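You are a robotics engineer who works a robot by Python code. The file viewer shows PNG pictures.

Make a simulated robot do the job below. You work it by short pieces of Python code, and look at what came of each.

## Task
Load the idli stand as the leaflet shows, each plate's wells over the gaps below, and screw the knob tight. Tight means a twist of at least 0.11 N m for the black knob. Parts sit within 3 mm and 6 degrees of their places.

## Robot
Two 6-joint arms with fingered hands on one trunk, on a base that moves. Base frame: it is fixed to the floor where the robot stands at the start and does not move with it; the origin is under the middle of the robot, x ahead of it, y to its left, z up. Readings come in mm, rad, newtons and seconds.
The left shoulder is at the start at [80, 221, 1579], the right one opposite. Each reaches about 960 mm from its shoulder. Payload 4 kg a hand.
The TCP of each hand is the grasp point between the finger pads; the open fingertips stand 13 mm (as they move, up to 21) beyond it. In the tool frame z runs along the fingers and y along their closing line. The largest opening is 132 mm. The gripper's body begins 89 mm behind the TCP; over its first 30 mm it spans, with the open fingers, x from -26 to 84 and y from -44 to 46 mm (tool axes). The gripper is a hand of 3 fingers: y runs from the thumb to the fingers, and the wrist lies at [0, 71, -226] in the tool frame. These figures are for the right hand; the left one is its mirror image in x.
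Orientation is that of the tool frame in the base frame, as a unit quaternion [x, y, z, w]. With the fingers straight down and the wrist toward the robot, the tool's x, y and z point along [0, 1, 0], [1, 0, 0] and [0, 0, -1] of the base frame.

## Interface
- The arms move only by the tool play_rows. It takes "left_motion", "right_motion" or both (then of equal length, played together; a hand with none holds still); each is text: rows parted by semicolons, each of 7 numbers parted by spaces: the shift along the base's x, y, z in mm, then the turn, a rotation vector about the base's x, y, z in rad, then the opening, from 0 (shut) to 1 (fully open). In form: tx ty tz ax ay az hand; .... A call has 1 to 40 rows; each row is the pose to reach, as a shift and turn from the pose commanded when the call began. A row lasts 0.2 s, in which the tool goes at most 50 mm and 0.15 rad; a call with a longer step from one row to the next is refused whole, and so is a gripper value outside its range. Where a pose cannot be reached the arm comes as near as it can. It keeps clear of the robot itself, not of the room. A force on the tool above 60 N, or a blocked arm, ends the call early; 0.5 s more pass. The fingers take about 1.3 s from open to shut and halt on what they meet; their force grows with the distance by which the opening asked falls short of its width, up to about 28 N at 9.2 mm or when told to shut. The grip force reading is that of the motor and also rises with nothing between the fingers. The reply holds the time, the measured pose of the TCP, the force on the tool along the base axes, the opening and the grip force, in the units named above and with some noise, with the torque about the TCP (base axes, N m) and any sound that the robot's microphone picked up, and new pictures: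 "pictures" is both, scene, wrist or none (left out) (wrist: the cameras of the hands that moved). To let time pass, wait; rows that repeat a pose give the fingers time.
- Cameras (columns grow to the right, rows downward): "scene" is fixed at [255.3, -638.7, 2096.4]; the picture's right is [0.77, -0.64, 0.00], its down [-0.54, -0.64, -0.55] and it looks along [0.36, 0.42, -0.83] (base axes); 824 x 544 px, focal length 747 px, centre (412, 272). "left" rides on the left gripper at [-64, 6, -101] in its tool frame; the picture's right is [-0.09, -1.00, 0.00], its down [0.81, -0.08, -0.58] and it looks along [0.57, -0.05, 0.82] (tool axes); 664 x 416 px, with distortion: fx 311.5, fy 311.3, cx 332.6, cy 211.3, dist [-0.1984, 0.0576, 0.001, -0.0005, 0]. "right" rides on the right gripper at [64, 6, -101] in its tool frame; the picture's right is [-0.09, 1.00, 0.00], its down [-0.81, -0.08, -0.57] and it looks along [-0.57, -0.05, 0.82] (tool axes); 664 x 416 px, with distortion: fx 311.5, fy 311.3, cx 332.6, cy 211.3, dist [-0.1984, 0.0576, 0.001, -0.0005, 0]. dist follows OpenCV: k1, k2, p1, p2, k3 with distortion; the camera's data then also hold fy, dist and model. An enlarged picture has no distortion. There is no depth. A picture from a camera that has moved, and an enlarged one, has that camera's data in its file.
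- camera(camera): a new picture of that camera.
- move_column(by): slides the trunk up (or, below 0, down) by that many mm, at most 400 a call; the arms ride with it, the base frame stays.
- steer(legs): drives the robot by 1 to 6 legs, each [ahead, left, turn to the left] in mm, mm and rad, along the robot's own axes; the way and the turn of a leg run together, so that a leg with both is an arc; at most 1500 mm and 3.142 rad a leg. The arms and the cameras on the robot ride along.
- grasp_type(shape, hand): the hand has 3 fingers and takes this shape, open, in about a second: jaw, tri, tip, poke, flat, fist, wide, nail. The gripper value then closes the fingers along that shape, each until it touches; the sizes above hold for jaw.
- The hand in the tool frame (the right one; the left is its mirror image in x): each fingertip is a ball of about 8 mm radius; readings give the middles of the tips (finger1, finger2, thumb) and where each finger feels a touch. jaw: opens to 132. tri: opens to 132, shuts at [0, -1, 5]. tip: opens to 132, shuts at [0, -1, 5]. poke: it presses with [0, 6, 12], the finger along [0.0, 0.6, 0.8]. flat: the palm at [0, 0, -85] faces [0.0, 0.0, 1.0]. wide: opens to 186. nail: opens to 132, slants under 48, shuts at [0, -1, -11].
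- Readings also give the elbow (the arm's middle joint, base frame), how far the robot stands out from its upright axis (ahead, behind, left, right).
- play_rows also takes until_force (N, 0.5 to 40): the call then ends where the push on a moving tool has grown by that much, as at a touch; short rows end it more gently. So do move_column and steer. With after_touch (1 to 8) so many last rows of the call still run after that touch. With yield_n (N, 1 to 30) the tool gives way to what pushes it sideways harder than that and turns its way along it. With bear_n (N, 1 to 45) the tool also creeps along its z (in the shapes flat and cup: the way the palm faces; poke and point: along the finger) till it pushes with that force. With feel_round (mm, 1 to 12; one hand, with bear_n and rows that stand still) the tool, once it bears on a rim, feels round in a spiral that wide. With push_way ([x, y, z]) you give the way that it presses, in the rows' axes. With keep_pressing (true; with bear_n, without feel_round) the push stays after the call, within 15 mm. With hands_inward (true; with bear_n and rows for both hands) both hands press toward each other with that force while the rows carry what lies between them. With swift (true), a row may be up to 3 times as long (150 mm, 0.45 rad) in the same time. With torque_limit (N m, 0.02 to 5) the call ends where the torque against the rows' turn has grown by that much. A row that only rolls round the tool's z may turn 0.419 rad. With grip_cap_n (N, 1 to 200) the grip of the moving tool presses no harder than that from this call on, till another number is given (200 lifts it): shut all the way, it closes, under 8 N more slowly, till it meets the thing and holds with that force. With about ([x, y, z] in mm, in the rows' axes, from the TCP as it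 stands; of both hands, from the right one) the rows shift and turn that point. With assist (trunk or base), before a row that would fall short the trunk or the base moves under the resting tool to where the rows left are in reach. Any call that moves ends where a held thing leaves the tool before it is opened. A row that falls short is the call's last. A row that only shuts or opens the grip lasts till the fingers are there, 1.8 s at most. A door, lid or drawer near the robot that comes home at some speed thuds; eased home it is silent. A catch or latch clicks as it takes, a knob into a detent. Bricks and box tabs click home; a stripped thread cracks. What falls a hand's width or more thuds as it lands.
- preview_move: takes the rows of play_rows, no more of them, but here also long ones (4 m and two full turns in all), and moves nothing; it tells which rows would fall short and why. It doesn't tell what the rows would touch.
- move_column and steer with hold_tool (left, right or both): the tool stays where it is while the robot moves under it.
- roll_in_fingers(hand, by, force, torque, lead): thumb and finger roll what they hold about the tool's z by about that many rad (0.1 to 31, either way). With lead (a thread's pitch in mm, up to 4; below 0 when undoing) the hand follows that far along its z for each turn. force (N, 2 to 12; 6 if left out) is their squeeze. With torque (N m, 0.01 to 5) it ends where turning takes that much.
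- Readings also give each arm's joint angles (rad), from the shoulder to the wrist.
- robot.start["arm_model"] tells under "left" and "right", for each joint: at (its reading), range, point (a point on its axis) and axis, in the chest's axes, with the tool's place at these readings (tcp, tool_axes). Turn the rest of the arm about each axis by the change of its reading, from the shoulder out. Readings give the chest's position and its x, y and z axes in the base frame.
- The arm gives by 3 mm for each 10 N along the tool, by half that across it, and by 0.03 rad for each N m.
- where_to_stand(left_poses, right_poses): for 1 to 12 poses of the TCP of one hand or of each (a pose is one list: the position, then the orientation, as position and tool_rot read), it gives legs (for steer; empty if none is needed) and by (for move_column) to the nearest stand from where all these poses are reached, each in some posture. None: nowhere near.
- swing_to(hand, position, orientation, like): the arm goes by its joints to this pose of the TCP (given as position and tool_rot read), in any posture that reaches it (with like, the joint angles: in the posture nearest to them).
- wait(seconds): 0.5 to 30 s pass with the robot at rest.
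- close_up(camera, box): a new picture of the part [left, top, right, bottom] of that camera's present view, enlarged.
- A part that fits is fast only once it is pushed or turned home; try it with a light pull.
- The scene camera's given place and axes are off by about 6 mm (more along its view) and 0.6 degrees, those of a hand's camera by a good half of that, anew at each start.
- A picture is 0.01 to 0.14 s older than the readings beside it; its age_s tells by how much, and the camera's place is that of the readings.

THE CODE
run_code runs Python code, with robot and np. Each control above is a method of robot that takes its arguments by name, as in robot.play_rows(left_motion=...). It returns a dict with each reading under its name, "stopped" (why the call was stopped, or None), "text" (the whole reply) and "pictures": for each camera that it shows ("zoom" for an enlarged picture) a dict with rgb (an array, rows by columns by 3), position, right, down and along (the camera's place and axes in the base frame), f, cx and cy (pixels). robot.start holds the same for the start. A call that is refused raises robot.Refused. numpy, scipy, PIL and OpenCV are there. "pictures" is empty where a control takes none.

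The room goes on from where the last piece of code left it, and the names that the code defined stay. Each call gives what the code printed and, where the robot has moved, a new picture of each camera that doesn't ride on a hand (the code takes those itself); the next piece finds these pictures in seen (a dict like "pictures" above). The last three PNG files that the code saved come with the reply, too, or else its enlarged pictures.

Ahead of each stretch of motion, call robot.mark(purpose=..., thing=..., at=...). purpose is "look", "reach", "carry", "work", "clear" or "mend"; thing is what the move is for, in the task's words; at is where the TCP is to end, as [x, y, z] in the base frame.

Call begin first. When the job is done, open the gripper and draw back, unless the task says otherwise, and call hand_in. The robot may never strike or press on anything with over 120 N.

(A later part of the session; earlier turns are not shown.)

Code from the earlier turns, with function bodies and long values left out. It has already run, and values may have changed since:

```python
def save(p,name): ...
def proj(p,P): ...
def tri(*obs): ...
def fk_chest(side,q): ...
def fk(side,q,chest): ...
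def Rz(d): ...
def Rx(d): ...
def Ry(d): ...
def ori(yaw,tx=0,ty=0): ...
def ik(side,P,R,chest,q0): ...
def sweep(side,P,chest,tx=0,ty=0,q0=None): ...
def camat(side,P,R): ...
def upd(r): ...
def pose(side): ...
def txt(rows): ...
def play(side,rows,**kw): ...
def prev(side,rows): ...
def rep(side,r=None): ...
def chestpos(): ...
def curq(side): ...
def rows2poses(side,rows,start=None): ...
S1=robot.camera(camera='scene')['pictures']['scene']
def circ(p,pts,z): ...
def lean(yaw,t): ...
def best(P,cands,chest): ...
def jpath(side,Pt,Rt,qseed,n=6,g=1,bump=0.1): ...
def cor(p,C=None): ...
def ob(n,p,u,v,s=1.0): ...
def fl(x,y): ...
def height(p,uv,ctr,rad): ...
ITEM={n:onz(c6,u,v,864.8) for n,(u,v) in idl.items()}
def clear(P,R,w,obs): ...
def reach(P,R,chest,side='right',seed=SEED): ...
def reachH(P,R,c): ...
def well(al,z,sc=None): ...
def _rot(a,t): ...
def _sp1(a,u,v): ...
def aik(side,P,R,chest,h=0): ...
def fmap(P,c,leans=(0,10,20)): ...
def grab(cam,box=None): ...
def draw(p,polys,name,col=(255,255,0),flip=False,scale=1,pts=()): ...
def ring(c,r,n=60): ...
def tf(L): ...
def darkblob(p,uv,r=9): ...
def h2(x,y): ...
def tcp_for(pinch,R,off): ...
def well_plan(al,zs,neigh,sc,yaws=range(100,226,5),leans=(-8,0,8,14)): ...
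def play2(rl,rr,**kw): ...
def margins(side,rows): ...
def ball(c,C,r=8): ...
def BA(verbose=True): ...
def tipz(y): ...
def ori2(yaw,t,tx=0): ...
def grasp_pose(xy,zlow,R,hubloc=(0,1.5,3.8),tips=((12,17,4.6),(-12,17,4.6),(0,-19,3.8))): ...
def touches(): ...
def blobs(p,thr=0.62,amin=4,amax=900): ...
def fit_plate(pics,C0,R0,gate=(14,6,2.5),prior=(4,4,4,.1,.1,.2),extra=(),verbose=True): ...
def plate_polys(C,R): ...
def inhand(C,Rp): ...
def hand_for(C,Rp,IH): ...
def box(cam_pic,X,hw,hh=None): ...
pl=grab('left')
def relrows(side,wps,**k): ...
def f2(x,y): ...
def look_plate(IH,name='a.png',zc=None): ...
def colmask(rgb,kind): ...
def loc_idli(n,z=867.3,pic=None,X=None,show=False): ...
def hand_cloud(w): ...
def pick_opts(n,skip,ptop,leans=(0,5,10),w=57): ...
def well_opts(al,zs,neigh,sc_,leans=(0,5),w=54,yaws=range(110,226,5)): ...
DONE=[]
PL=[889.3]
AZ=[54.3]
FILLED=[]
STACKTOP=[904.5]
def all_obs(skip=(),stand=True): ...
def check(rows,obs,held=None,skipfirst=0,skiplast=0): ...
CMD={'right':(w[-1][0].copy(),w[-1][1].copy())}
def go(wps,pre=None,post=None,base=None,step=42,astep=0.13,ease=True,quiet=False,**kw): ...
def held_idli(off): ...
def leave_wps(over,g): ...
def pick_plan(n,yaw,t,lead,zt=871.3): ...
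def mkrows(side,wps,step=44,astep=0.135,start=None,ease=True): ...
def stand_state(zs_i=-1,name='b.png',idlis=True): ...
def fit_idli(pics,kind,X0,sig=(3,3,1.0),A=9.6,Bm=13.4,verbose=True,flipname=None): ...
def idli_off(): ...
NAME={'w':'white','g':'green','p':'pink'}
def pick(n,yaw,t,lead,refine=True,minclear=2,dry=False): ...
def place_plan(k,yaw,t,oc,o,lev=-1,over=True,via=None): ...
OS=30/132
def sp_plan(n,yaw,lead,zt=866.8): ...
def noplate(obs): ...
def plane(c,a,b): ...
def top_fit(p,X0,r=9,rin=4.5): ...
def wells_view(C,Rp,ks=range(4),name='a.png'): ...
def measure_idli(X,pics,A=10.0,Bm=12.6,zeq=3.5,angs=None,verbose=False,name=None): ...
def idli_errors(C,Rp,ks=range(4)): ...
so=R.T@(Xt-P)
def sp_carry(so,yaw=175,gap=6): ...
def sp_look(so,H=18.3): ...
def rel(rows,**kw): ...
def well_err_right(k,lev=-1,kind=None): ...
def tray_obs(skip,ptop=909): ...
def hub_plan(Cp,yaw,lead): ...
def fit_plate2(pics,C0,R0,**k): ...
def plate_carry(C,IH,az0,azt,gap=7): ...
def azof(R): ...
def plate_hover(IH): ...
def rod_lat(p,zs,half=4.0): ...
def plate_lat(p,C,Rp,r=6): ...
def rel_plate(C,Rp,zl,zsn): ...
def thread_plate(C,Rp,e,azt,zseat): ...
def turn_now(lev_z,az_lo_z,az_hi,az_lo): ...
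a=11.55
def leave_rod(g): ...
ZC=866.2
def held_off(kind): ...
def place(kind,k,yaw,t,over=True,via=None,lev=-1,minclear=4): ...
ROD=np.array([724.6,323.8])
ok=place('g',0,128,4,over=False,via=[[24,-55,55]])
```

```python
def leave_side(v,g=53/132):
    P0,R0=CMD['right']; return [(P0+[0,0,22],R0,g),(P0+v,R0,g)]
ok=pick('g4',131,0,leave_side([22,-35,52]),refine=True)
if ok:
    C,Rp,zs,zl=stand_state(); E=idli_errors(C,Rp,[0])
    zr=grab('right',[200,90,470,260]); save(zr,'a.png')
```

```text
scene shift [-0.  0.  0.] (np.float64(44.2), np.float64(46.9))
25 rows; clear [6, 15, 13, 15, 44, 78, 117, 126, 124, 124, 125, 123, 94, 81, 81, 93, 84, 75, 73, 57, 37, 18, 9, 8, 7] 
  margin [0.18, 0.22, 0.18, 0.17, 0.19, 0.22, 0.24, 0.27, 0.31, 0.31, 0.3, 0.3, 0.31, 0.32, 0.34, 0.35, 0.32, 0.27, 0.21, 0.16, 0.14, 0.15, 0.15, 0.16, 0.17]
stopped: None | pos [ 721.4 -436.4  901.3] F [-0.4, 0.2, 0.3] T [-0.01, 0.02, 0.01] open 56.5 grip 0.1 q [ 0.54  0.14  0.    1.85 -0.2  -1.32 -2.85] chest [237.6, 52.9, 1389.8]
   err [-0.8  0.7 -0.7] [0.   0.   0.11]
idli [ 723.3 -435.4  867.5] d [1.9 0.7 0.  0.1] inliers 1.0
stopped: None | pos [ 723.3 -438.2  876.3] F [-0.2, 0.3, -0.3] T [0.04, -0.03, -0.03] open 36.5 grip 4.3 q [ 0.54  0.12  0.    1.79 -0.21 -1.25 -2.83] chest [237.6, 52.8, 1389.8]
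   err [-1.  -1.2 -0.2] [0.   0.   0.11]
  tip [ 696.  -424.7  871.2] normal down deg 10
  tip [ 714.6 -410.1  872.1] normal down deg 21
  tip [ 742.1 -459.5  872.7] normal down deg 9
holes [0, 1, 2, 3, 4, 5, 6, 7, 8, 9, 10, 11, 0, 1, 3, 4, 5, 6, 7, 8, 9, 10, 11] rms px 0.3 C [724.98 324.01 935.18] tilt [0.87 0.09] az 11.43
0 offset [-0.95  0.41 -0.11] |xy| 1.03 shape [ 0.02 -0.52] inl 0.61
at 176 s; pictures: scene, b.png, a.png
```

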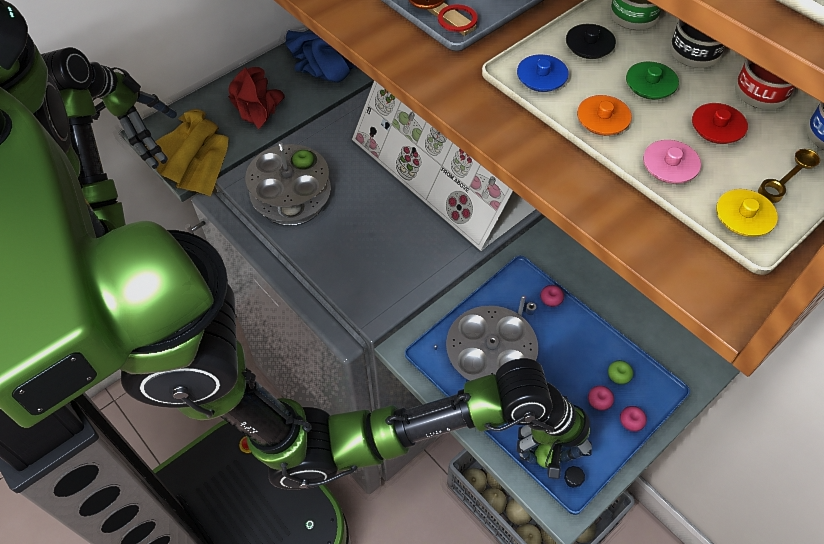

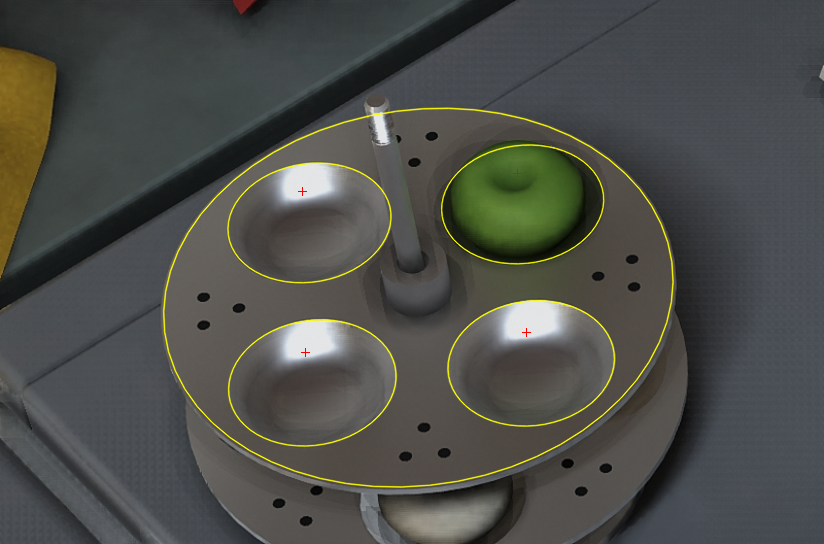

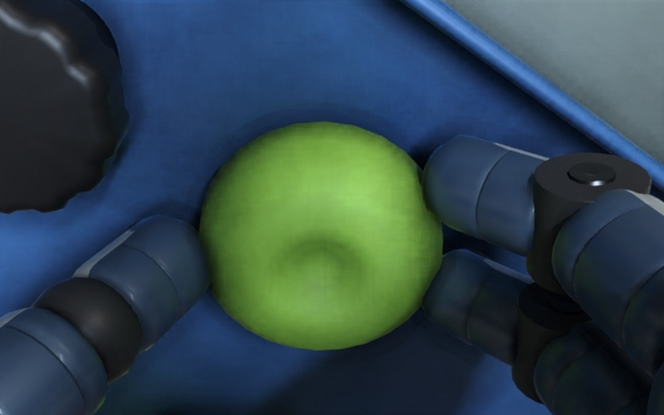

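```python
pr=grab('right'); ZK1=grab('right',box(pr,ITEM['knob']-[0,0,10],80)); save(ZK1,'c.png')
import inspect
def place(kind,k,yaw,t,over=True,via=None,lev=-1,minclear=4):
    oc,o=held_off(kind); w,Pw,Rw=place_plan(k,yaw,t,oc,o,lev,over,via)
    rows=mkrows('right',w,start=CMD['right']); out,mg=check(rows,noplate(all_obs()),held=held_idli(o))
    if min(out)<minclear or min(mg)<0.02: print('NOT MOVED'); return False
    robot.mark(purpose='carry',thing=NAME[kind]+' idli',at=list(Pw))
    r=go(w[:-1]+[(Pw+[0,0,8],Rw,0)],step=44,astep=.135); touches()
    if r['stopped']: return False
    P,R=pose('right'); pr=grab('right'); Cr,Rr=fit_plate2([pr],np.r_[ROD,PL[lev]],Rz(AZ[lev]),prior=(2,2,1.5,.015,.015,.01),gate=(10,5,2.5))
    zr=grab('right',[200,90,470,260]); x,fr,dbg=measure_idli(P+R@oc,[zr],zeq=0,A=10,Bm=12.6); X=P+R@oc+np.r_[x[:2],0]; print('edge fit',x.round(2),round(fr,2))
    X2=fit_idli([zr],kind,P+R@oc,sig=(3,3,.1),A=9.8,Bm=12.7)
    Xw=Cr+Rr@[51*np.cos(k*np.pi/2),51*np.sin(k*np.pi/2),0]; e=(X-Xw)[:2]; dz=(P[2]-Xw[2])-(Pw[2]-PL[lev]); print('idli-well',e.round(2),'by colour',(X2-Xw)[:2].round(2),'down',round(dz,1))
    if np.linalg.norm(X-X2)<1.5: e=((X+X2)/2-Xw)[:2]
    if np.linalg.norm(e)>4.5 or not 5<dz<11 or fr<.45: save(pr,'a.png'); return False
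    r=rel([[-e[0],-e[1],-dz*.55,0,0,0,0],[-e[0],-e[1],-dz,0,0,0,0],[-e[0],-e[1],-dz,0,0,0,53/132]])
    FILLED.append((*well(AZ[lev]+90*k,0,ROD)[:2],PL[lev]))
    pr=grab('right'); Cr,Rr=fit_plate2([pr],Cr,Rr,prior=(2,2,1.5,.015,.015,.01),gate=(10,5,2.5)); Xw=Cr+Rr@[51*np.cos(k*np.pi/2),51*np.sin(k*np.pi/2),0]
    zr=grab('right',[200,90,470,260]); x,fr,dbg=measure_idli(Xw,[zr],zeq=3.2); print('placed off',x.round(2),round(fr,2))
    draw(pr,plate_polys(Cr,Rr)[3:]+[ring(Xw+[0,0,3.2],22.6)],'a.png'); return True
ok=place('g',2,157,0,over=False,via=[[-4,-70,55]])
```

```text
idli [ 723.5 -436.7  866.2] d [1.7 1.7 0.  0.2] inliers 0.96
tips [1.3 0.8 4.3] camera [-1.1  1.  10.1]
25 rows; clear [8, 12, 27, 60, 72, 75, 86, 85, 88, 90, 105, 123, 136, 136, 141, 152, 126, 106, 88, 59, 38, 22, 16, 15, 13] 
  margin [0.16, 0.15, 0.15, 0.2, 0.26, 0.31, 0.34, 0.34, 0.33, 0.31, 0.31, 0.31, 0.31, 0.32, 0.28, 0.23, 0.19, 0.14, 0.11, 0.12, 0.16, 0.2, 0.23, 0.25, 0.27]
stopped: None | pos [674.7 312.9 959.3] F [0.3, -0.2, -0.3] T [-0.03, 0.03, 0.01] open 37.0 grip 3.5 q [-1.05  0.63  0.    1.28 -0.71 -1.75 -1.88] chest [238.3, 54.7, 1390.4]
   err [-0.4  0.7 -0.2] [-0.1  -0.06 -0.  ]
  tip [644.3 313.1 954.2] normal down deg 7
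  tip [654.6 334.4 955. ] normal down deg 21
  tip [700.  301.7 955. ] normal down deg 9
holes [0, 1, 2, 3, 4, 6, 7, 8, 9, 10, 11] rms 0.06 C [723.74 323.31 935.32] tilt [1.06 0.51] az 11.41
edge fit [-0.11  0.21  0.15  0.15  0.04] 0.78
idli [674.  314.5 949.2] d [-0.3  0.2  0.   0.3] inliers 0.89
idli-well [0.39 1.3 ] by colour [0.21 1.27] down 6.6
stopped: None | pos [675.1 311.5 954.4] F [0.0, 0.0, -0.1] T [-0.01, 0.02, -0.01] open 51.9 grip 0.1 q [-1.05  0.62  0.    1.28 -0.7  -1.74 -1.87] chest [238.3, 54.6, 1390.4]
holes [0, 1, 2, 3, 4, 5, 6, 7, 8, 9, 10, 11] rms 0.05 C [723.95 323.77 936.81] tilt [0.07 0.12] az 11.55
placed off [-0.26 -1.04  0.   -0.02  0.13] 0.7
at 184 s; pictures: scene, c.png, a.png
```

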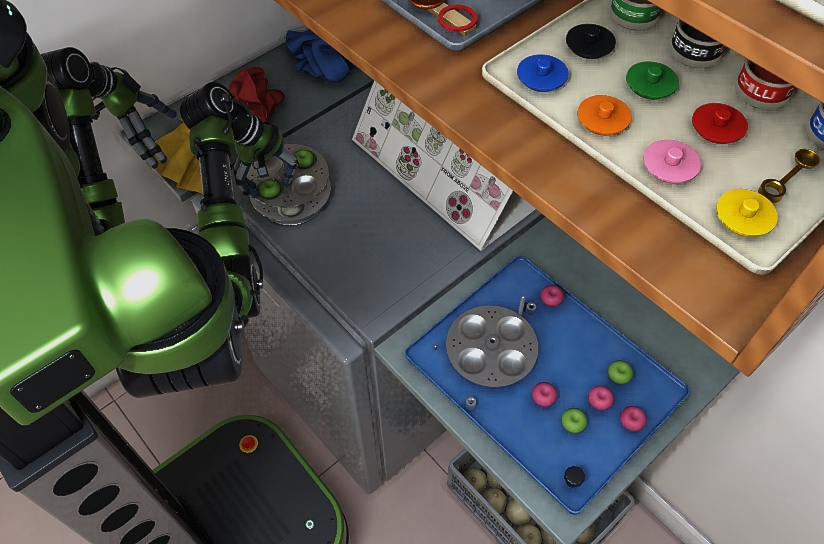

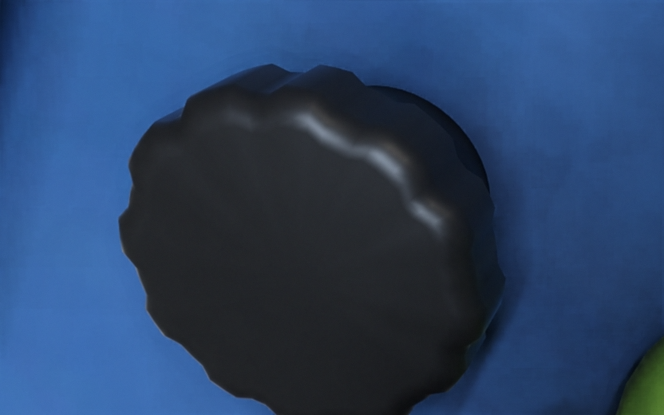

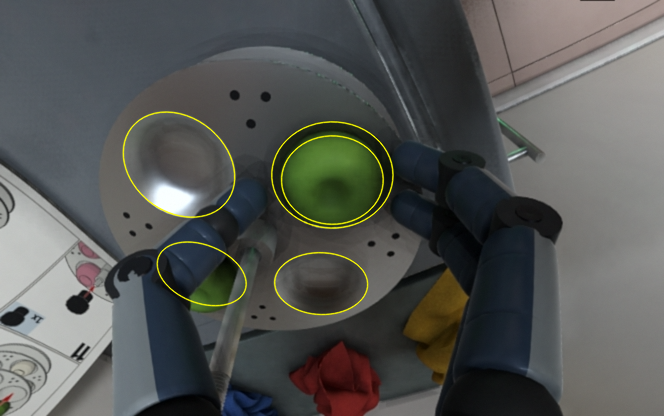

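```python
ok=pick('g3',139,0,leave_side([-2,-45,50]),refine=True)
if ok:
    C,Rp,zs,zl=stand_state(); E=idli_errors(C,Rp,[0,2])
    zr=grab('right',[200,90,470,260]); save(zr,'a.png')
```

```text
scene shift [-0. -0.  0.] (np.float64(43.3), np.float64(47.0))
25 rows; clear [7, 15, 27, 41, 59, 85, 116, 142, 128, 122, 122, 122, 99, 71, 59, 60, 79, 78, 69, 56, 41, 26, 14, 9, 7] 
  margin [0.23, 0.19, 0.14, 0.13, 0.15, 0.19, 0.23, 0.28, 0.31, 0.33, 0.32, 0.33, 0.34, 0.36, 0.36, 0.33, 0.3, 0.25, 0.19, 0.14, 0.11, 0.12, 0.12, 0.13, 0.13]
stopped: None | pos [ 803.3 -424.9  901.6] F [0.6, -0.4, 0.3] T [0.04, 0.0, -0.04] open 56.7 grip 0.1 q [ 0.45  0.3   0.    1.63 -0.18 -1.25 -2.88] chest [238.3, 51.6, 1390.6]
   err [ 0.2 -1.4 -0.4] [-0.26  0.01  0.03]
idli [ 804.8 -422.4  867.5] d [2.6 0.2 0.  0.4] inliers 1.0
stopped: None | pos [ 804.5 -422.4  875.8] F [1.0, 0.3, 0.2] T [0.0, 0.05, 0.04] open 37.4 grip 2.8 q [ 0.44  0.29  0.    1.57 -0.19 -1.18 -2.86] chest [238.4, 51.5, 1390.6]
   err [-0.6 -0.1 -0.5] [-0.26  0.01  0.03]
  tip [ 776.  -413.   870.6] normal down deg 6
  tip [ 792.9 -396.9  870.4] normal down deg 2
  tip [ 824.9 -439.2  871.9] normal down deg 16
holes [0, 1, 2, 3, 4, 5, 7, 8, 9, 10, 11, 0, 1, 3, 4, 5, 6, 7, 8, 9, 10, 11] rms px 0.3 C [724.77 323.94 935.03] tilt [-0.08 -0.27] az 11.46
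0 offset [-1.05  0.23 -0.12] |xy| 1.07 shape [ 0.11 -0.57] inl 0.65
2 offset [ 0.08 -1.29 -0.16] |xy| 1.29 shape [ 0.09 -0.37] inl 0.72
at 192 s; pictures: scene, b.png, a.png
```

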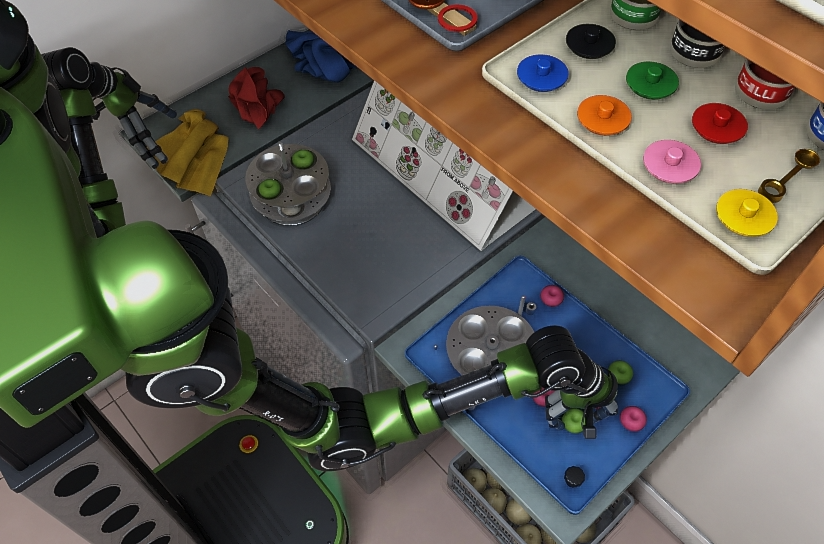

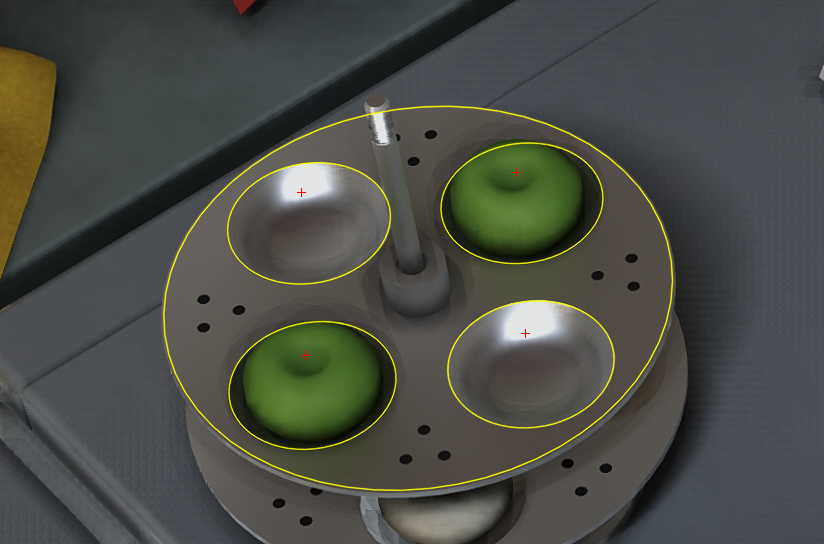

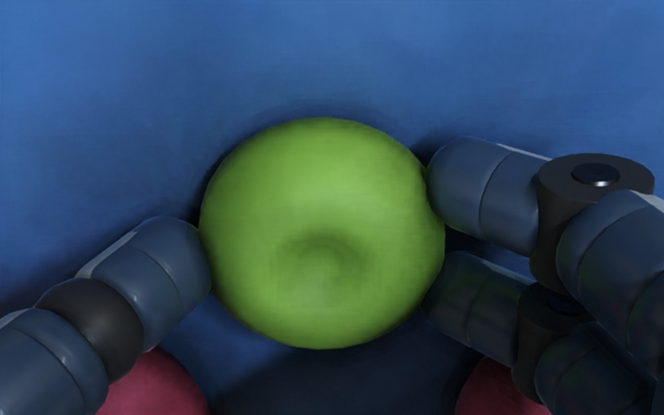

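```python
ZC=867.2
ok=place('g',1,181,0,over=True)
```

```text
idli [ 805.1 -422.7  867.2] d [3.2 0.7 0.  0.3] inliers 0.93
tips [2.4 1.3 4.8] camera [-0.2 -0.6  8.6]
27 rows; clear [10, 16, 30, 46, 58, 69, 74, 68, 68, 85, 116, 139, 141, 144, 153, 154, 119, 83, 44, 14, 12, 12, 21, 22, 17, 15, 15] 
  margin [0.13, 0.12, 0.13, 0.18, 0.25, 0.3, 0.31, 0.33, 0.34, 0.34, 0.32, 0.31, 0.31, 0.31, 0.29, 0.28, 0.26, 0.27, 0.29, 0.33, 0.38, 0.45, 0.5, 0.55, 0.58, 0.57, 0.54]
stopped: None | pos [714.  376.2 958.4] F [-0.4, -0.4, -1.1] T [0.0, -0.03, 0.0] open 37.4 grip 4.0 q [-1.03  0.77  0.    1.02 -0.59 -1.41 -2.14] chest [238.7, 54.6, 1389.1]
   err [ 0.2  2.7 -1.3] [-0.24 -0.08 -0.27]
  tip [687.1 363.4 953.5] normal down deg 10
  tip [688.4 387.5 953. ] normal down deg 11
  tip [740.4 377.2 954.4] normal down deg 2
holes [1, 3, 5] rms 0.03 C [722.85 324.18 936.09] tilt [-0.01 -0.21] az 11.56
edge fit [-2.99 -0.86  0.16  0.26  0.2 ] 0.65
idli [711.6 375.4 949.8] d [-3.1 -1.   0.   0.4] inliers 0.91
idli-well [-0.97  1.41] by colour [-1.06  1.3 ] down 5.5
stopped: None | pos [715.2 372.6 952.8] F [0.9, -0.5, 0.5] T [0.01, 0.01, 0.0] open 51.7 grip 0.1 q [-1.02  0.76  0.    1.02 -0.58 -1.39 -2.15] chest [238.6, 54.5, 1389.1]
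holes [3, 5] rms 0.41 C [721.32 321.92 933.53] tilt [0.48 0.16] az 9.46
placed off [ 0.91  0.51 -0.14 -0.28  4.05] 0.38
at 200 s; pictures: scene, a.png
```

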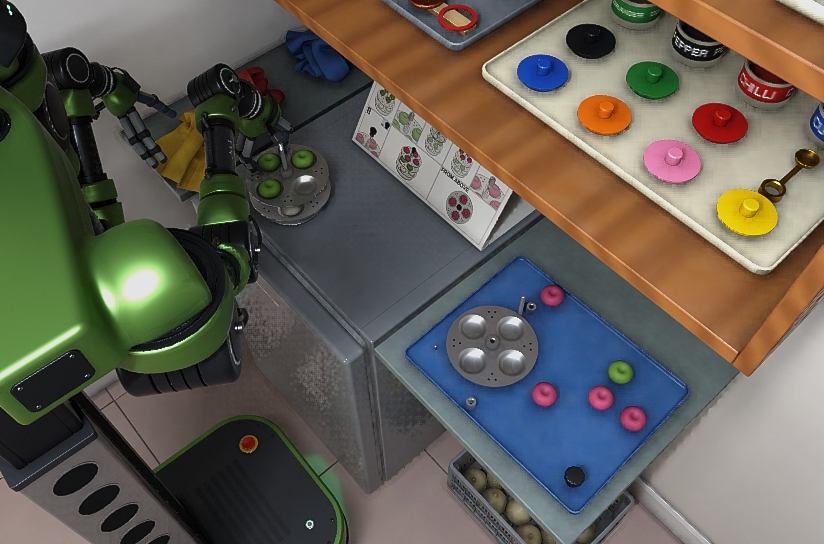

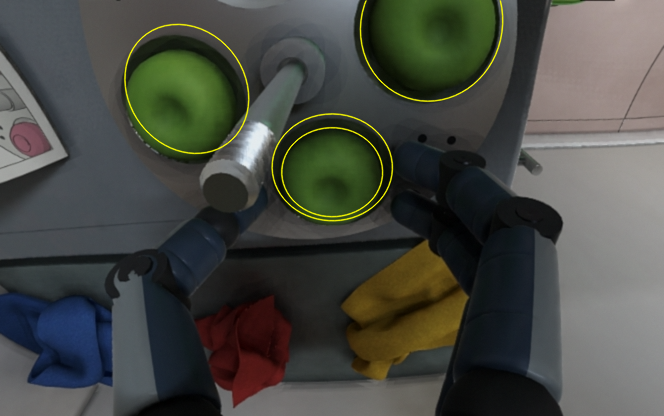

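```python
zl=grab('left',box(pl,[*ROD,935],100)); zs=grab('scene',box(S1,[*ROD,945],66,44))
C,Rp=fit_plate2([zl,zs],np.r_[ROD,935.1],Rz(11.5),prior=(3,3,1,.03,.03,.1),gate=(12,5,3),tol=.5)
E=idli_errors(C,Rp,[0,1,2]); wells_view(C,Rp,[0,1,2])
```

```text
holes [0, 1, 2, 3, 4, 5, 7, 8, 11, 0, 1, 4, 5, 6, 7, 8, 9, 10, 11] rms 0.46 C [724.52 323.82 935.09] tilt [-0.07 -0.12] az 11.63
0 offset [-1.18 -0.17  0.19] |xy| 1.19 shape [-0.06 -0.55] inl 0.5
1 offset [ 1.08 -1.09 -0.32] |xy| 1.54 shape [ 0.42 -0.61] inl 0.61
2 offset [ 0.21 -1.32 -0.29] |xy| 1.34 shape [ 0.33 -0.79] inl 0.67
at 200 s; pictures: a.png
```

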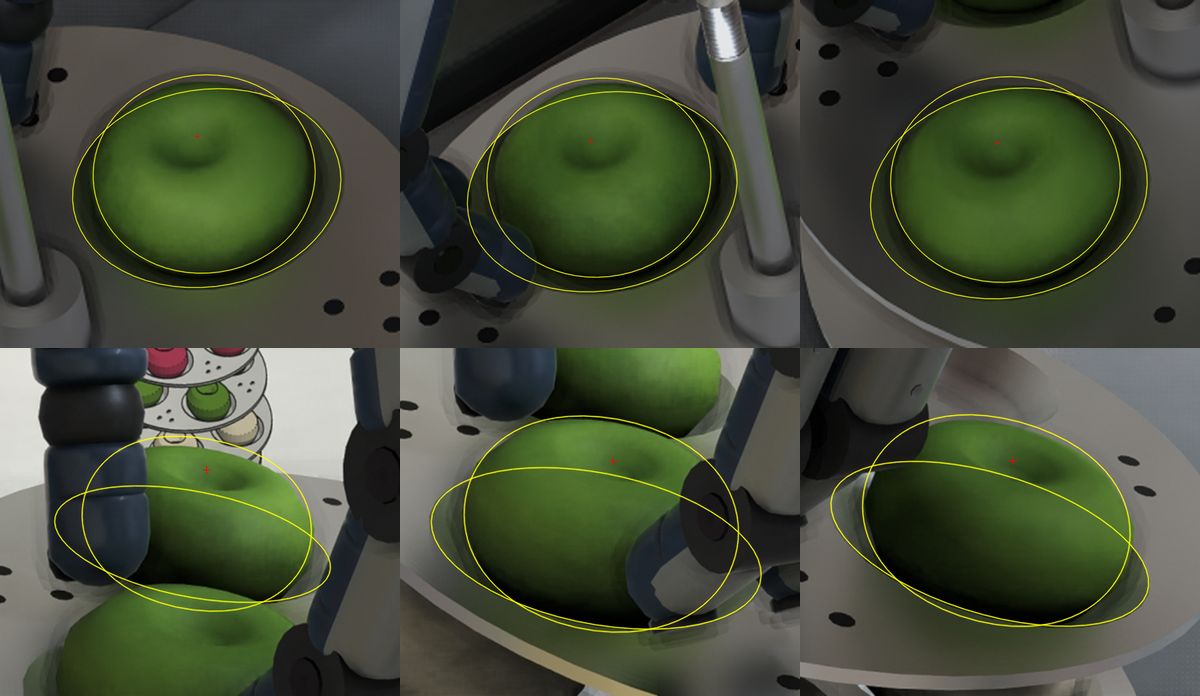

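```python
ITEM['g1'][:2]+=[1.5,0.5]
ok=pick('g1',108,0,leave_wps(True,53/132),refine=False)
if ok:
    C,Rp,zs,zl=stand_state(); 
    if np.linalg.norm(C[:2]-ROD)<2 and abs(azof(Rp)-AZ[1])<1: ok=place('g',3,197,0,over=False,via=[[10,-55,55]])
```

```text
scene shift [-1.5 -0.5  0. ] (np.float64(42.2), np.float64(47.5))
27 rows; clear [6, 15, 35, 37, 27, 26, 45, 80, 118, 156, 145, 132, 121, 115, 98, 65, 50, 45, 36, 41, 65, 54, 39, 24, 13, 8, 7] 
  margin [0.58, 0.54, 0.47, 0.39, 0.36, 0.33, 0.3, 0.27, 0.26, 0.26, 0.26, 0.27, 0.28, 0.29, 0.31, 0.33, 0.35, 0.38, 0.42, 0.47, 0.53, 0.6, 0.54, 0.46, 0.39, 0.35, 0.32]
stopped: None | pos [ 936.4 -414.6  875.7] F [-0.2, -0.1, 0.0] T [0.0, -0.03, 0.03] open 37.1 grip 4.2 q [ 0.29  0.74  0.    0.84 -0.6  -1.2  -2.06] chest [238.6, 51.6, 1390.1]
   err [-1.3 -0.2 -0.3] [-0.26  0.19  0.42]
  tip [ 916.8 -392.7  870.8] normal down deg 10
  tip [ 939.2 -384.9  871.2] normal down deg 12
  tip [ 945.  -441.1  871.8] normal down deg 9
holes [0, 1, 2, 3, 4, 5, 7, 8, 9, 10, 11, 0, 1, 3, 4, 5, 6, 7, 8, 9, 10, 11] rms px 0.68 C [724.11 322.98 935.74] tilt [-0.08  0.18] az 11.59
idli [ 936.7 -413.7  867.2] d [ 0.1 -0.1 -0.  -0.2] inliers 0.93
tips [-0.6  0.9  4.4] camera [-0.6  0.8  8.5]
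24 rows; clear [21, 24, 36, 56, 79, 52, 37, 34, 38, 56, 86, 119, 121, 130, 140, 150, 134, 107, 71, 44, 28, 20, 17, 16] 
  margin [0.39, 0.48, 0.62, 0.54, 0.48, 0.43, 0.4, 0.37, 0.35, 0.33, 0.32, 0.32, 0.32, 0.33, 0.35, 0.38, 0.35, 0.3, 0.28, 0.33, 0.36, 0.38, 0.39, 0.4]
stopped: None | pos [736.2 274.  960.2] F [-0.4, -0.1, -0.6] T [-0.01, -0.01, 0.02] open 36.9 grip 4.0 q [-0.87  0.52  0.    1.46 -0.36 -1.39 -2.61] chest [237.2, 55.1, 1390.3]
   err [0.5 0.5 0.9] [-0.12  0.23  0.15]
  tip [713.8 254.9 955.4] normal down deg 9
  tip [706.5 277.5 955.9] normal down deg 16
  tip [762.8 282.  956.1] normal down deg 10
holes [0, 1, 2, 3, 4, 5, 10, 11] rms 0.06 C [723.   322.14 935.14] tilt [-0.02  0.43] az 11.6
edge fit [-2.25 -1.4  -0.09 -0.11  0.1 ] 0.62
idli [733.  272.7 951.7] d [-2.2 -1.7  0.   0.1] inliers 0.88
idli-well [-0.3   0.75] by colour [-0.28  0.49] down 8.5
stopped: None | pos [735.7 274.8 951.2] F [-0.3, -0.8, 0.2] T [0.01, -0.05, -0.06] open 51.1 grip 0.2 q [-0.87  0.51  0.    1.45 -0.37 -1.36 -2.6 ] chest [237.2, 55.0, 1390.3]
holes [0, 1, 2, 3, 4, 5, 10, 11] rms 0.08 C [723.54 323.7  936.45] tilt [0.08 0.12] az 11.45
placed off [ 0.45 -0.72  0.17  0.18  0.04] 0.58
at 215 s; pictures: scene, b.png, a.png
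```

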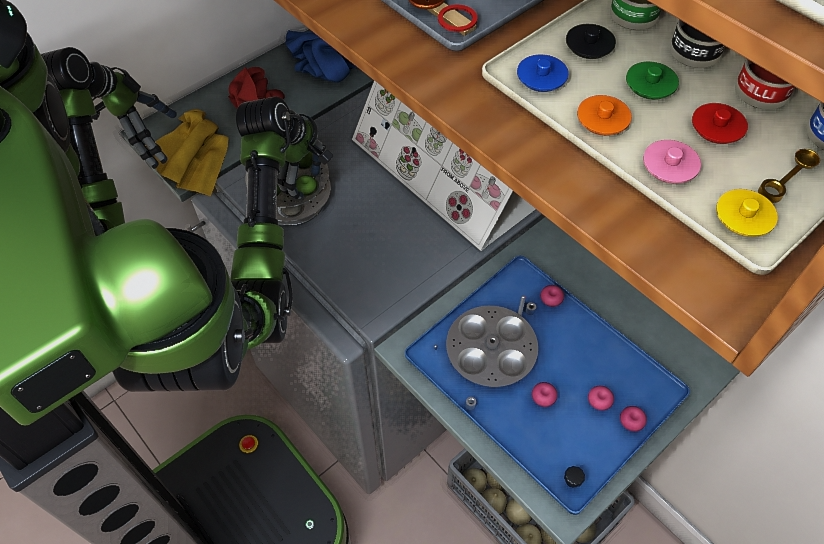

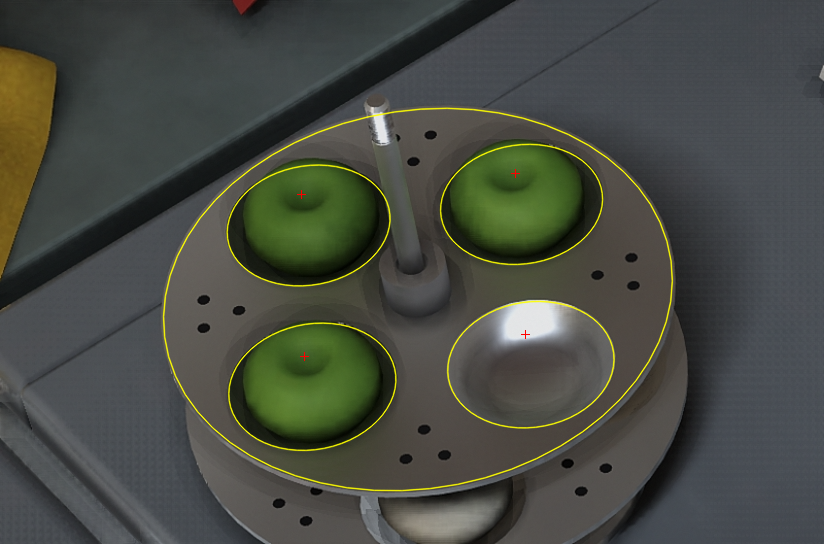

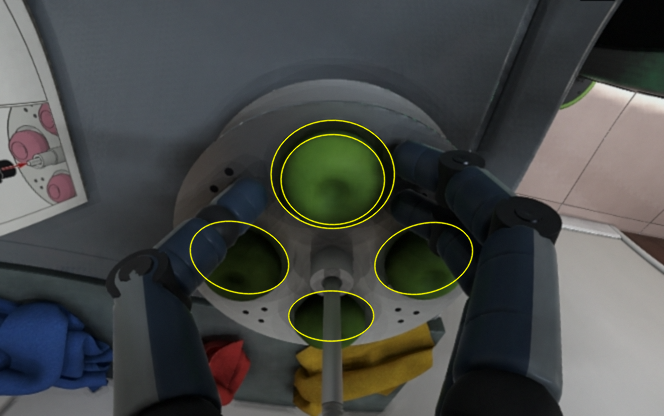

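```python
for y in (84,88,92,96):
    w,Pk,Rk=sp_plan('spA',y,leave_wps(False,53/132),zt=868.8); w[-3]=(w[-3][0],lean(y+6,0),OS)
    rows=mkrows('right',w,start=CMD['right']); out,mg=check(rows,noplate(all_obs(['spA'])))
w,Pk,Rk=sp_plan('spA',88,leave_wps(False,53/132),zt=868.8); w[-3]=(w[-3][0],lean(96,0),OS); w[-4]=(w[-4][0]+[15,0,-10],lean(125,0),OS)
rows=mkrows('right',w,start=CMD['right']); out,mg=check(rows,noplate(all_obs(['spA'])))
if min(out)>=3 and min(mg)>.03:
    robot.mark(purpose='reach',thing='spacer',at=list(Pk))
    r=go(w[:-1],step=44,astep=.135); print(r['right_fingertips'])
    pr=grab('right'); zr=grab('right',box(pr,ITEM['spA'],70)); draw(zr,[ring(ITEM['spA'],9),ring(ITEM['spA'],5.5),ring(ITEM['spA']-[0,0,18],9)],'a.png',scale=2)
    C,Rp,zs,zl=stand_state(); E=idli_errors(C,Rp)
```

```text
23 rows; clear [5, 14, 29, 46, 59, 84, 117, 129, 129, 131, 137, 127, 114, 107, 99, 91, 83, 71, 52, 33, 20, 13, 9] 
  margin [0.38, 0.36, 0.31, 0.36, 0.41, 0.39, 0.36, 0.33, 0.29, 0.24, 0.2, 0.15, 0.1, 0.06, 0.03, 0.01, 0.03, 0.06, 0.09, 0.11, 0.12, 0.15, 0.16]
22 rows; clear [5, 14, 30, 47, 61, 88, 123, 129, 129, 133, 137, 120, 109, 101, 93, 84, 73, 55, 35, 21, 14, 11] 
  margin [0.38, 0.36, 0.3, 0.37, 0.41, 0.39, 0.36, 0.32, 0.28, 0.23, 0.18, 0.13, 0.09, 0.06, 0.03, 0.06, 0.09, 0.12, 0.14, 0.16, 0.19, 0.21]
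22 rows; clear [5, 14, 29, 46, 59, 85, 119, 129, 129, 132, 138, 119, 108, 100, 92, 83, 72, 54, 34, 22, 14, 12] 
  margin [0.38, 0.36, 0.3, 0.36, 0.41, 0.39, 0.36, 0.33, 0.28, 0.24, 0.19, 0.14, 0.11, 0.08, 0.06, 0.09, 0.13, 0.16, 0.19, 0.21, 0.23, 0.25]
22 rows; clear [5, 14, 29, 45, 58, 82, 115, 129, 130, 131, 139, 119, 108, 99, 91, 82, 72, 53, 34, 22, 15, 13] 
  margin [0.38, 0.36, 0.31, 0.36, 0.41, 0.39, 0.36, 0.33, 0.29, 0.25, 0.2, 0.16, 0.12, 0.09, 0.09, 0.12, 0.17, 0.21, 0.23, 0.25, 0.27, 0.29]
Traceback (most recent call last):
  File "code90", line 6, in <module>
    rows=mkrows('right',w,start=CMD['right']); out,mg=check(rows,noplate(all_obs(['spA'])))
  File "code53", line 7, in mkrows
    s.append(s[-1]+max(np.linalg.norm(Ps[i]-Ps[i-1])/step,Rot.from_matrix(Rs[i]@Rs[i-1].T).magnitude()/astep,0.05))
                                      ~~~~~^~~~~~~~
ValueError: operands could not be broadcast together with shapes (6,) (3,)
at 215 s; pictures: none, as the robot has not moved
```

```python
w,Pk,Rk=sp_plan('spA',88,leave_wps(False,53/132),zt=868.8); w[-3]=(w[-3][0],lean(96,0),OS); w[-4]=(np.array(w[-4][0])+[15,0,-10],lean(122,0),OS)
rows=mkrows('right',w,start=CMD['right']); out,mg=check(rows,noplate(all_obs(['spA'])))
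if min(out)>=3 and min(mg)>.03:
    robot.mark(purpose='reach',thing='spacer',at=list(Pk))
    r=go(w[:-1],step=44,astep=.135); print(r['right_fingertips'])
    pr=grab('right'); zr=grab('right',box(pr,ITEM['spA'],70)); draw(zr,[ring(ITEM['spA'],9),ring(ITEM['spA'],5.5),ring(ITEM['spA']-[0,0,18],9)],'a.png',scale=2)
    C,Rp,zs,zl=stand_state(); E=idli_errors(C,Rp)
```

```text
22 rows; clear [5, 14, 29, 45, 58, 81, 114, 129, 129, 131, 128, 107, 95, 78, 76, 73, 66, 52, 33, 21, 13, 11] 
  margin [0.38, 0.36, 0.31, 0.36, 0.41, 0.39, 0.36, 0.33, 0.29, 0.26, 0.24, 0.23, 0.22, 0.22, 0.2, 0.18, 0.16, 0.14, 0.15, 0.17, 0.19, 0.21]
stopped: None | pos [ 687.8 -279.6  897.9] F [-0.9, -0.9, -1.1] T [-0.01, 0.01, -0.02] open 31.4 grip 0.0 q [ 0.11  0.03  0.    1.97 -0.73 -1.85 -1.91] chest [237.9, 54.0, 1390.4]
   err [-0.   1.3  0.5] [0.   0.11 0.17]
[[11.7, 22.8, 4.5], [-12.2, 24.3, 6.1], [-0.1, -24.1, 4.5]]
holes [0, 1, 2, 3, 4, 5, 7, 8, 9, 10, 11, 0, 1, 3, 4, 5, 6, 7, 8, 9, 10, 11] rms px 0.56 C [724.17 323.   935.72] tilt [-0.02 -0.07] az 11.56
0 offset [-1.17  0.23  0.09] |xy| 1.2 shape [-0.09 -0.39] inl 0.62
1 offset [ 1.3  -0.9  -0.34] |xy| 1.58 shape [ 0.11 -0.21] inl 0.68
2 offset [-0.08 -0.93 -0.17] |xy| 0.94 shape [-0.1  -0.22] inl 0.72
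3 offset [ 0.75 -1.01  0.07] |xy| 1.26 shape [ 0.01 -0.79] inl 0.61
at 220 s; pictures: scene, a.png, b.png
```

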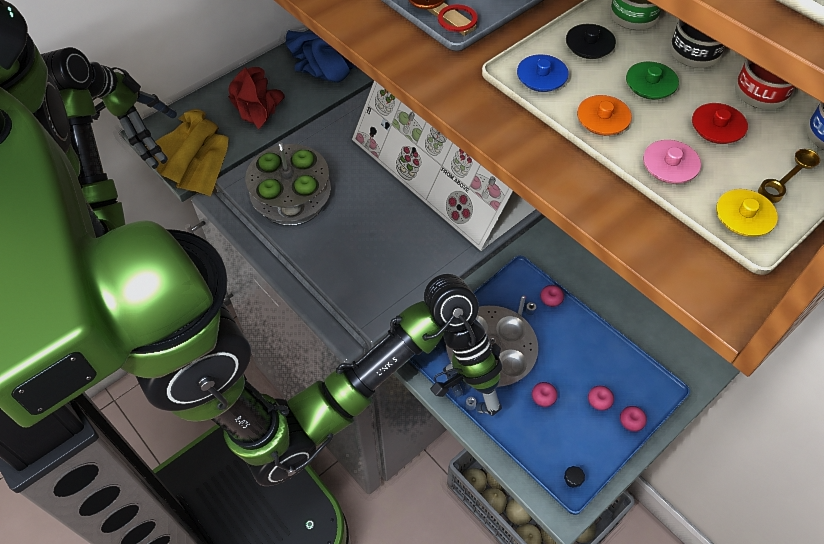

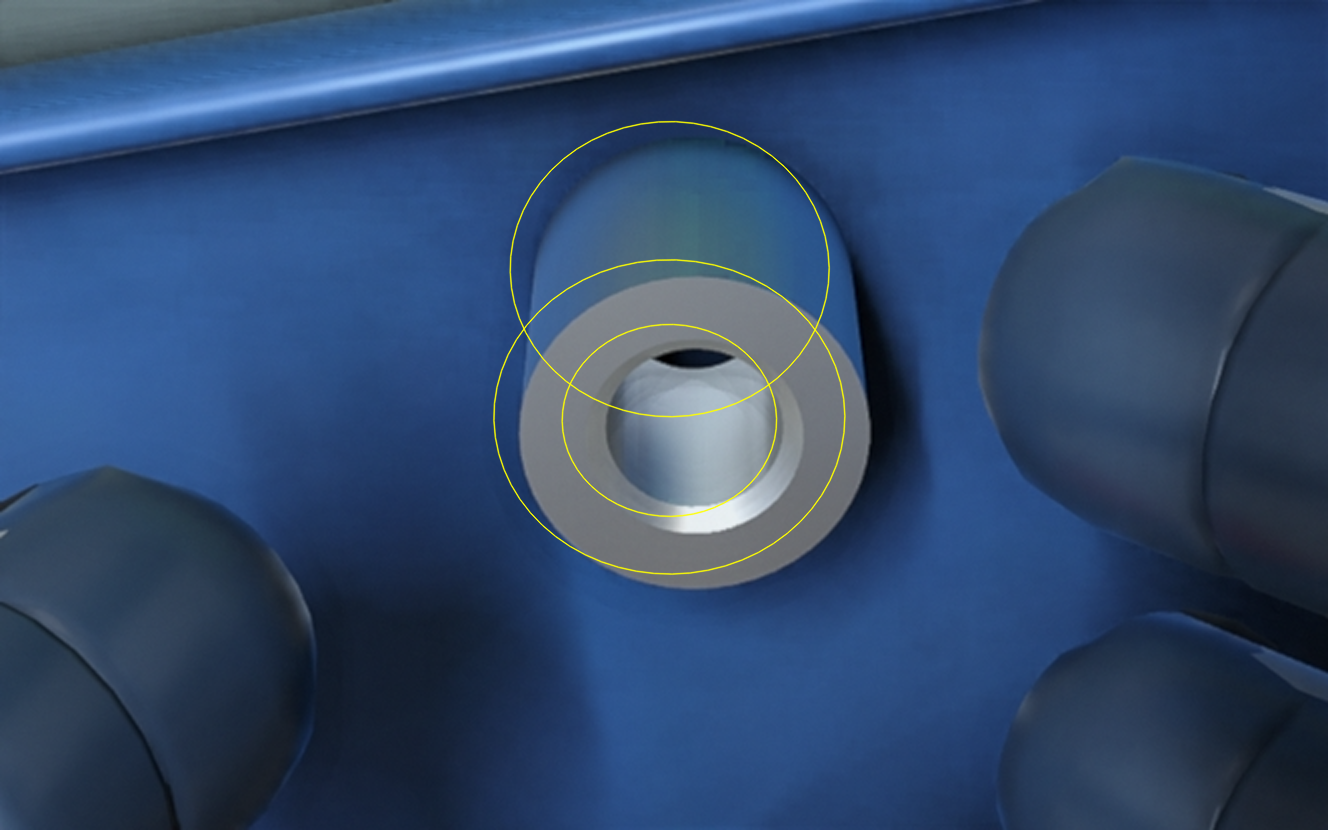

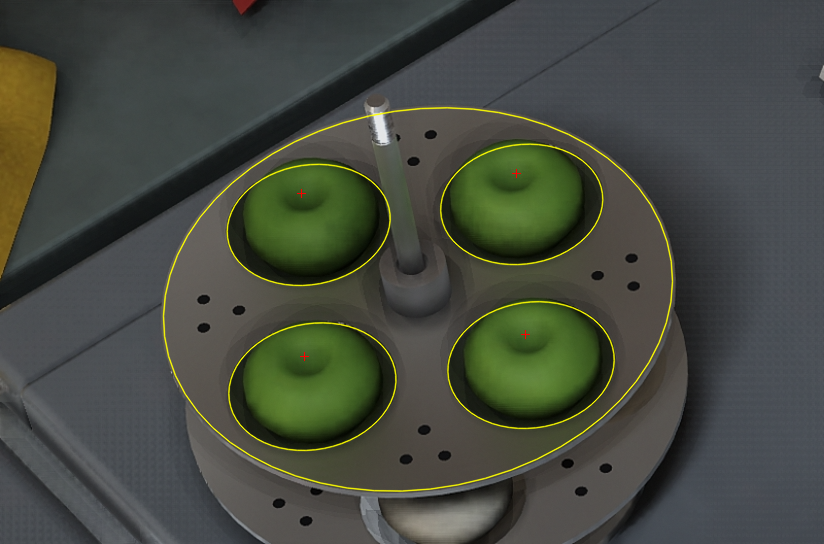

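```python
r=rel([[1.0,0.1,-z,0,0,0,OS] for z in(5,10,15,20,24.2)],until_force=3)
r=rel([[0,0,0,0,0,0,0]],grip_cap_n=6); touches(); print(r['right_fingertips'])
zr=grab('right',[260,140,410,260]); P,R=pose('right'); T=P+R@so
draw(zr,[ring(T,9),ring(T,5.5),ring(T-[0,0,18],9)],'a.png',scale=2); print(T)
```

```text
stopped: None | pos [ 686.8 -280.7  872.6] F [0.3, 0.4, 0.2] T [-0.04, 0.03, -0.02] open 31.4 grip 0.1 q [ 0.11  0.01  0.    1.92 -0.72 -1.79 -1.86] chest [237.9, 54.0, 1390.4]
stopped: None | pos [ 687.1 -280.9  873. ] F [1.7, 0.2, 1.2] T [0.03, -0.03, -0.02] open 8.3 grip 4.3 q [ 0.11  0.01  0.    1.92 -0.72 -1.79 -1.86] chest [238.0, 53.9, 1390.4]
  tip [ 675.9 -268.3  868.3] normal down deg 46
  tip [ 699.4 -269.8  868.2] normal down deg -1
  tip [ 686.  -293.7  869.4] normal down deg 2
[[11.6, 12.2, 4.7], [-11.9, 11.5, 4.8], [0.7, -12.8, 3.6]]
[ 687.307 -279.01   872.198]
at 223 s; pictures: scene, a.png
```

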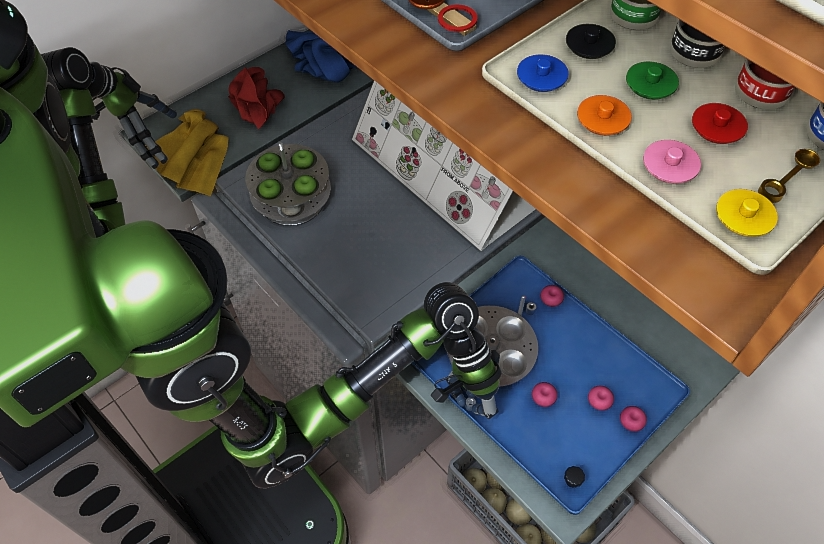

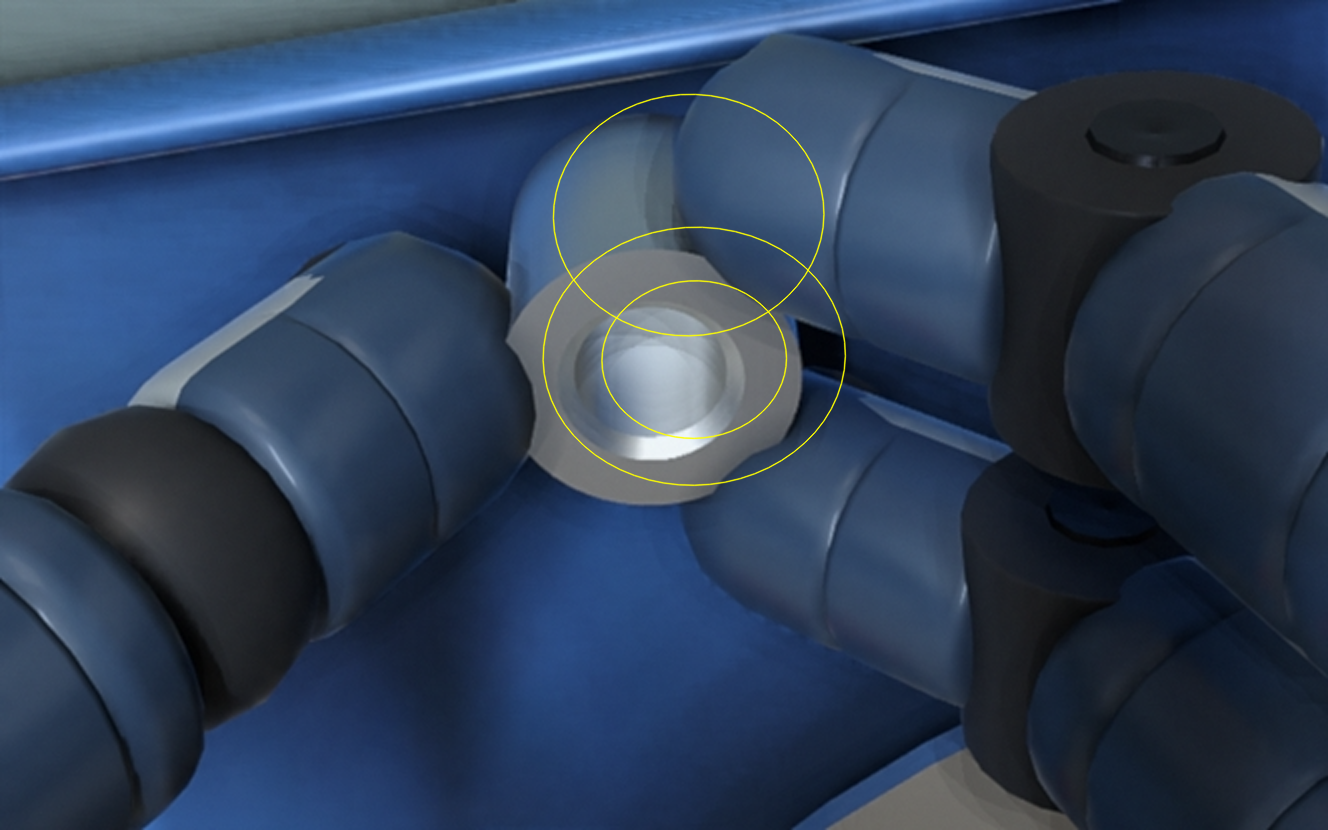

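```python
DONE.append('spA'); so2=np.array([-0.15,1.7,1.9]); ROD=np.array([724.5,323.5])
w,Pw,Rw=sp_carry(so2); w[0]=(w[0][0]+[2,0,0],w[0][1],0); w[1]=(w[1][0]+[12,8,0],Rz(6)@w[1][1],0); w[2]=(np.array(w[2][0])+[25,0,0],w[2][1],0)
rows=mkrows('right',w,start=CMD['right']); out,mg=check(rows,all_obs(),held=(12,np.array([so2+[0,0,9]]),11))
if min(out)>=3 and min(mg)>.03:
    robot.mark(purpose='carry',thing='spacer',at=[*Pw[:2],971])
    r=go(w,step=44,astep=.135); touches(); zr,zl,T,B=sp_look(so2)
```

```text
22 rows; clear [16, 23, 40, 56, 71, 84, 95, 107, 123, 144, 163, 163, 166, 147, 124, 102, 66, 42, 28, 16, 9, 4] 
  margin [0.18, 0.16, 0.17, 0.16, 0.13, 0.11, 0.12, 0.14, 0.16, 0.19, 0.22, 0.25, 0.25, 0.24, 0.23, 0.24, 0.25, 0.27, 0.28, 0.3, 0.31, 0.33]
stopped: None | pos [ 725.9  323.9 1052.3] F [-0.6, -0.2, -0.5] T [-0.01, 0.03, -0.02] open 9.5 grip 4.2 q [-0.97  0.75  0.    1.34 -0.59 -1.68 -2.28] chest [237.7, 54.2, 1390.0]
   err [-0.3  0.7  0.1] [0.09 0.24 0.13]
  tip [ 712.7  313.4 1047.6] normal down deg 3
  tip [ 715.4  336.7 1047.6] normal down deg 3
  tip [ 738.6  322.7 1048.4] normal down deg 2
bottom [ 724.13  324.23 1032.11] rod [724.5 323.5]
at 229 s; pictures: scene, a.png, b.png
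```

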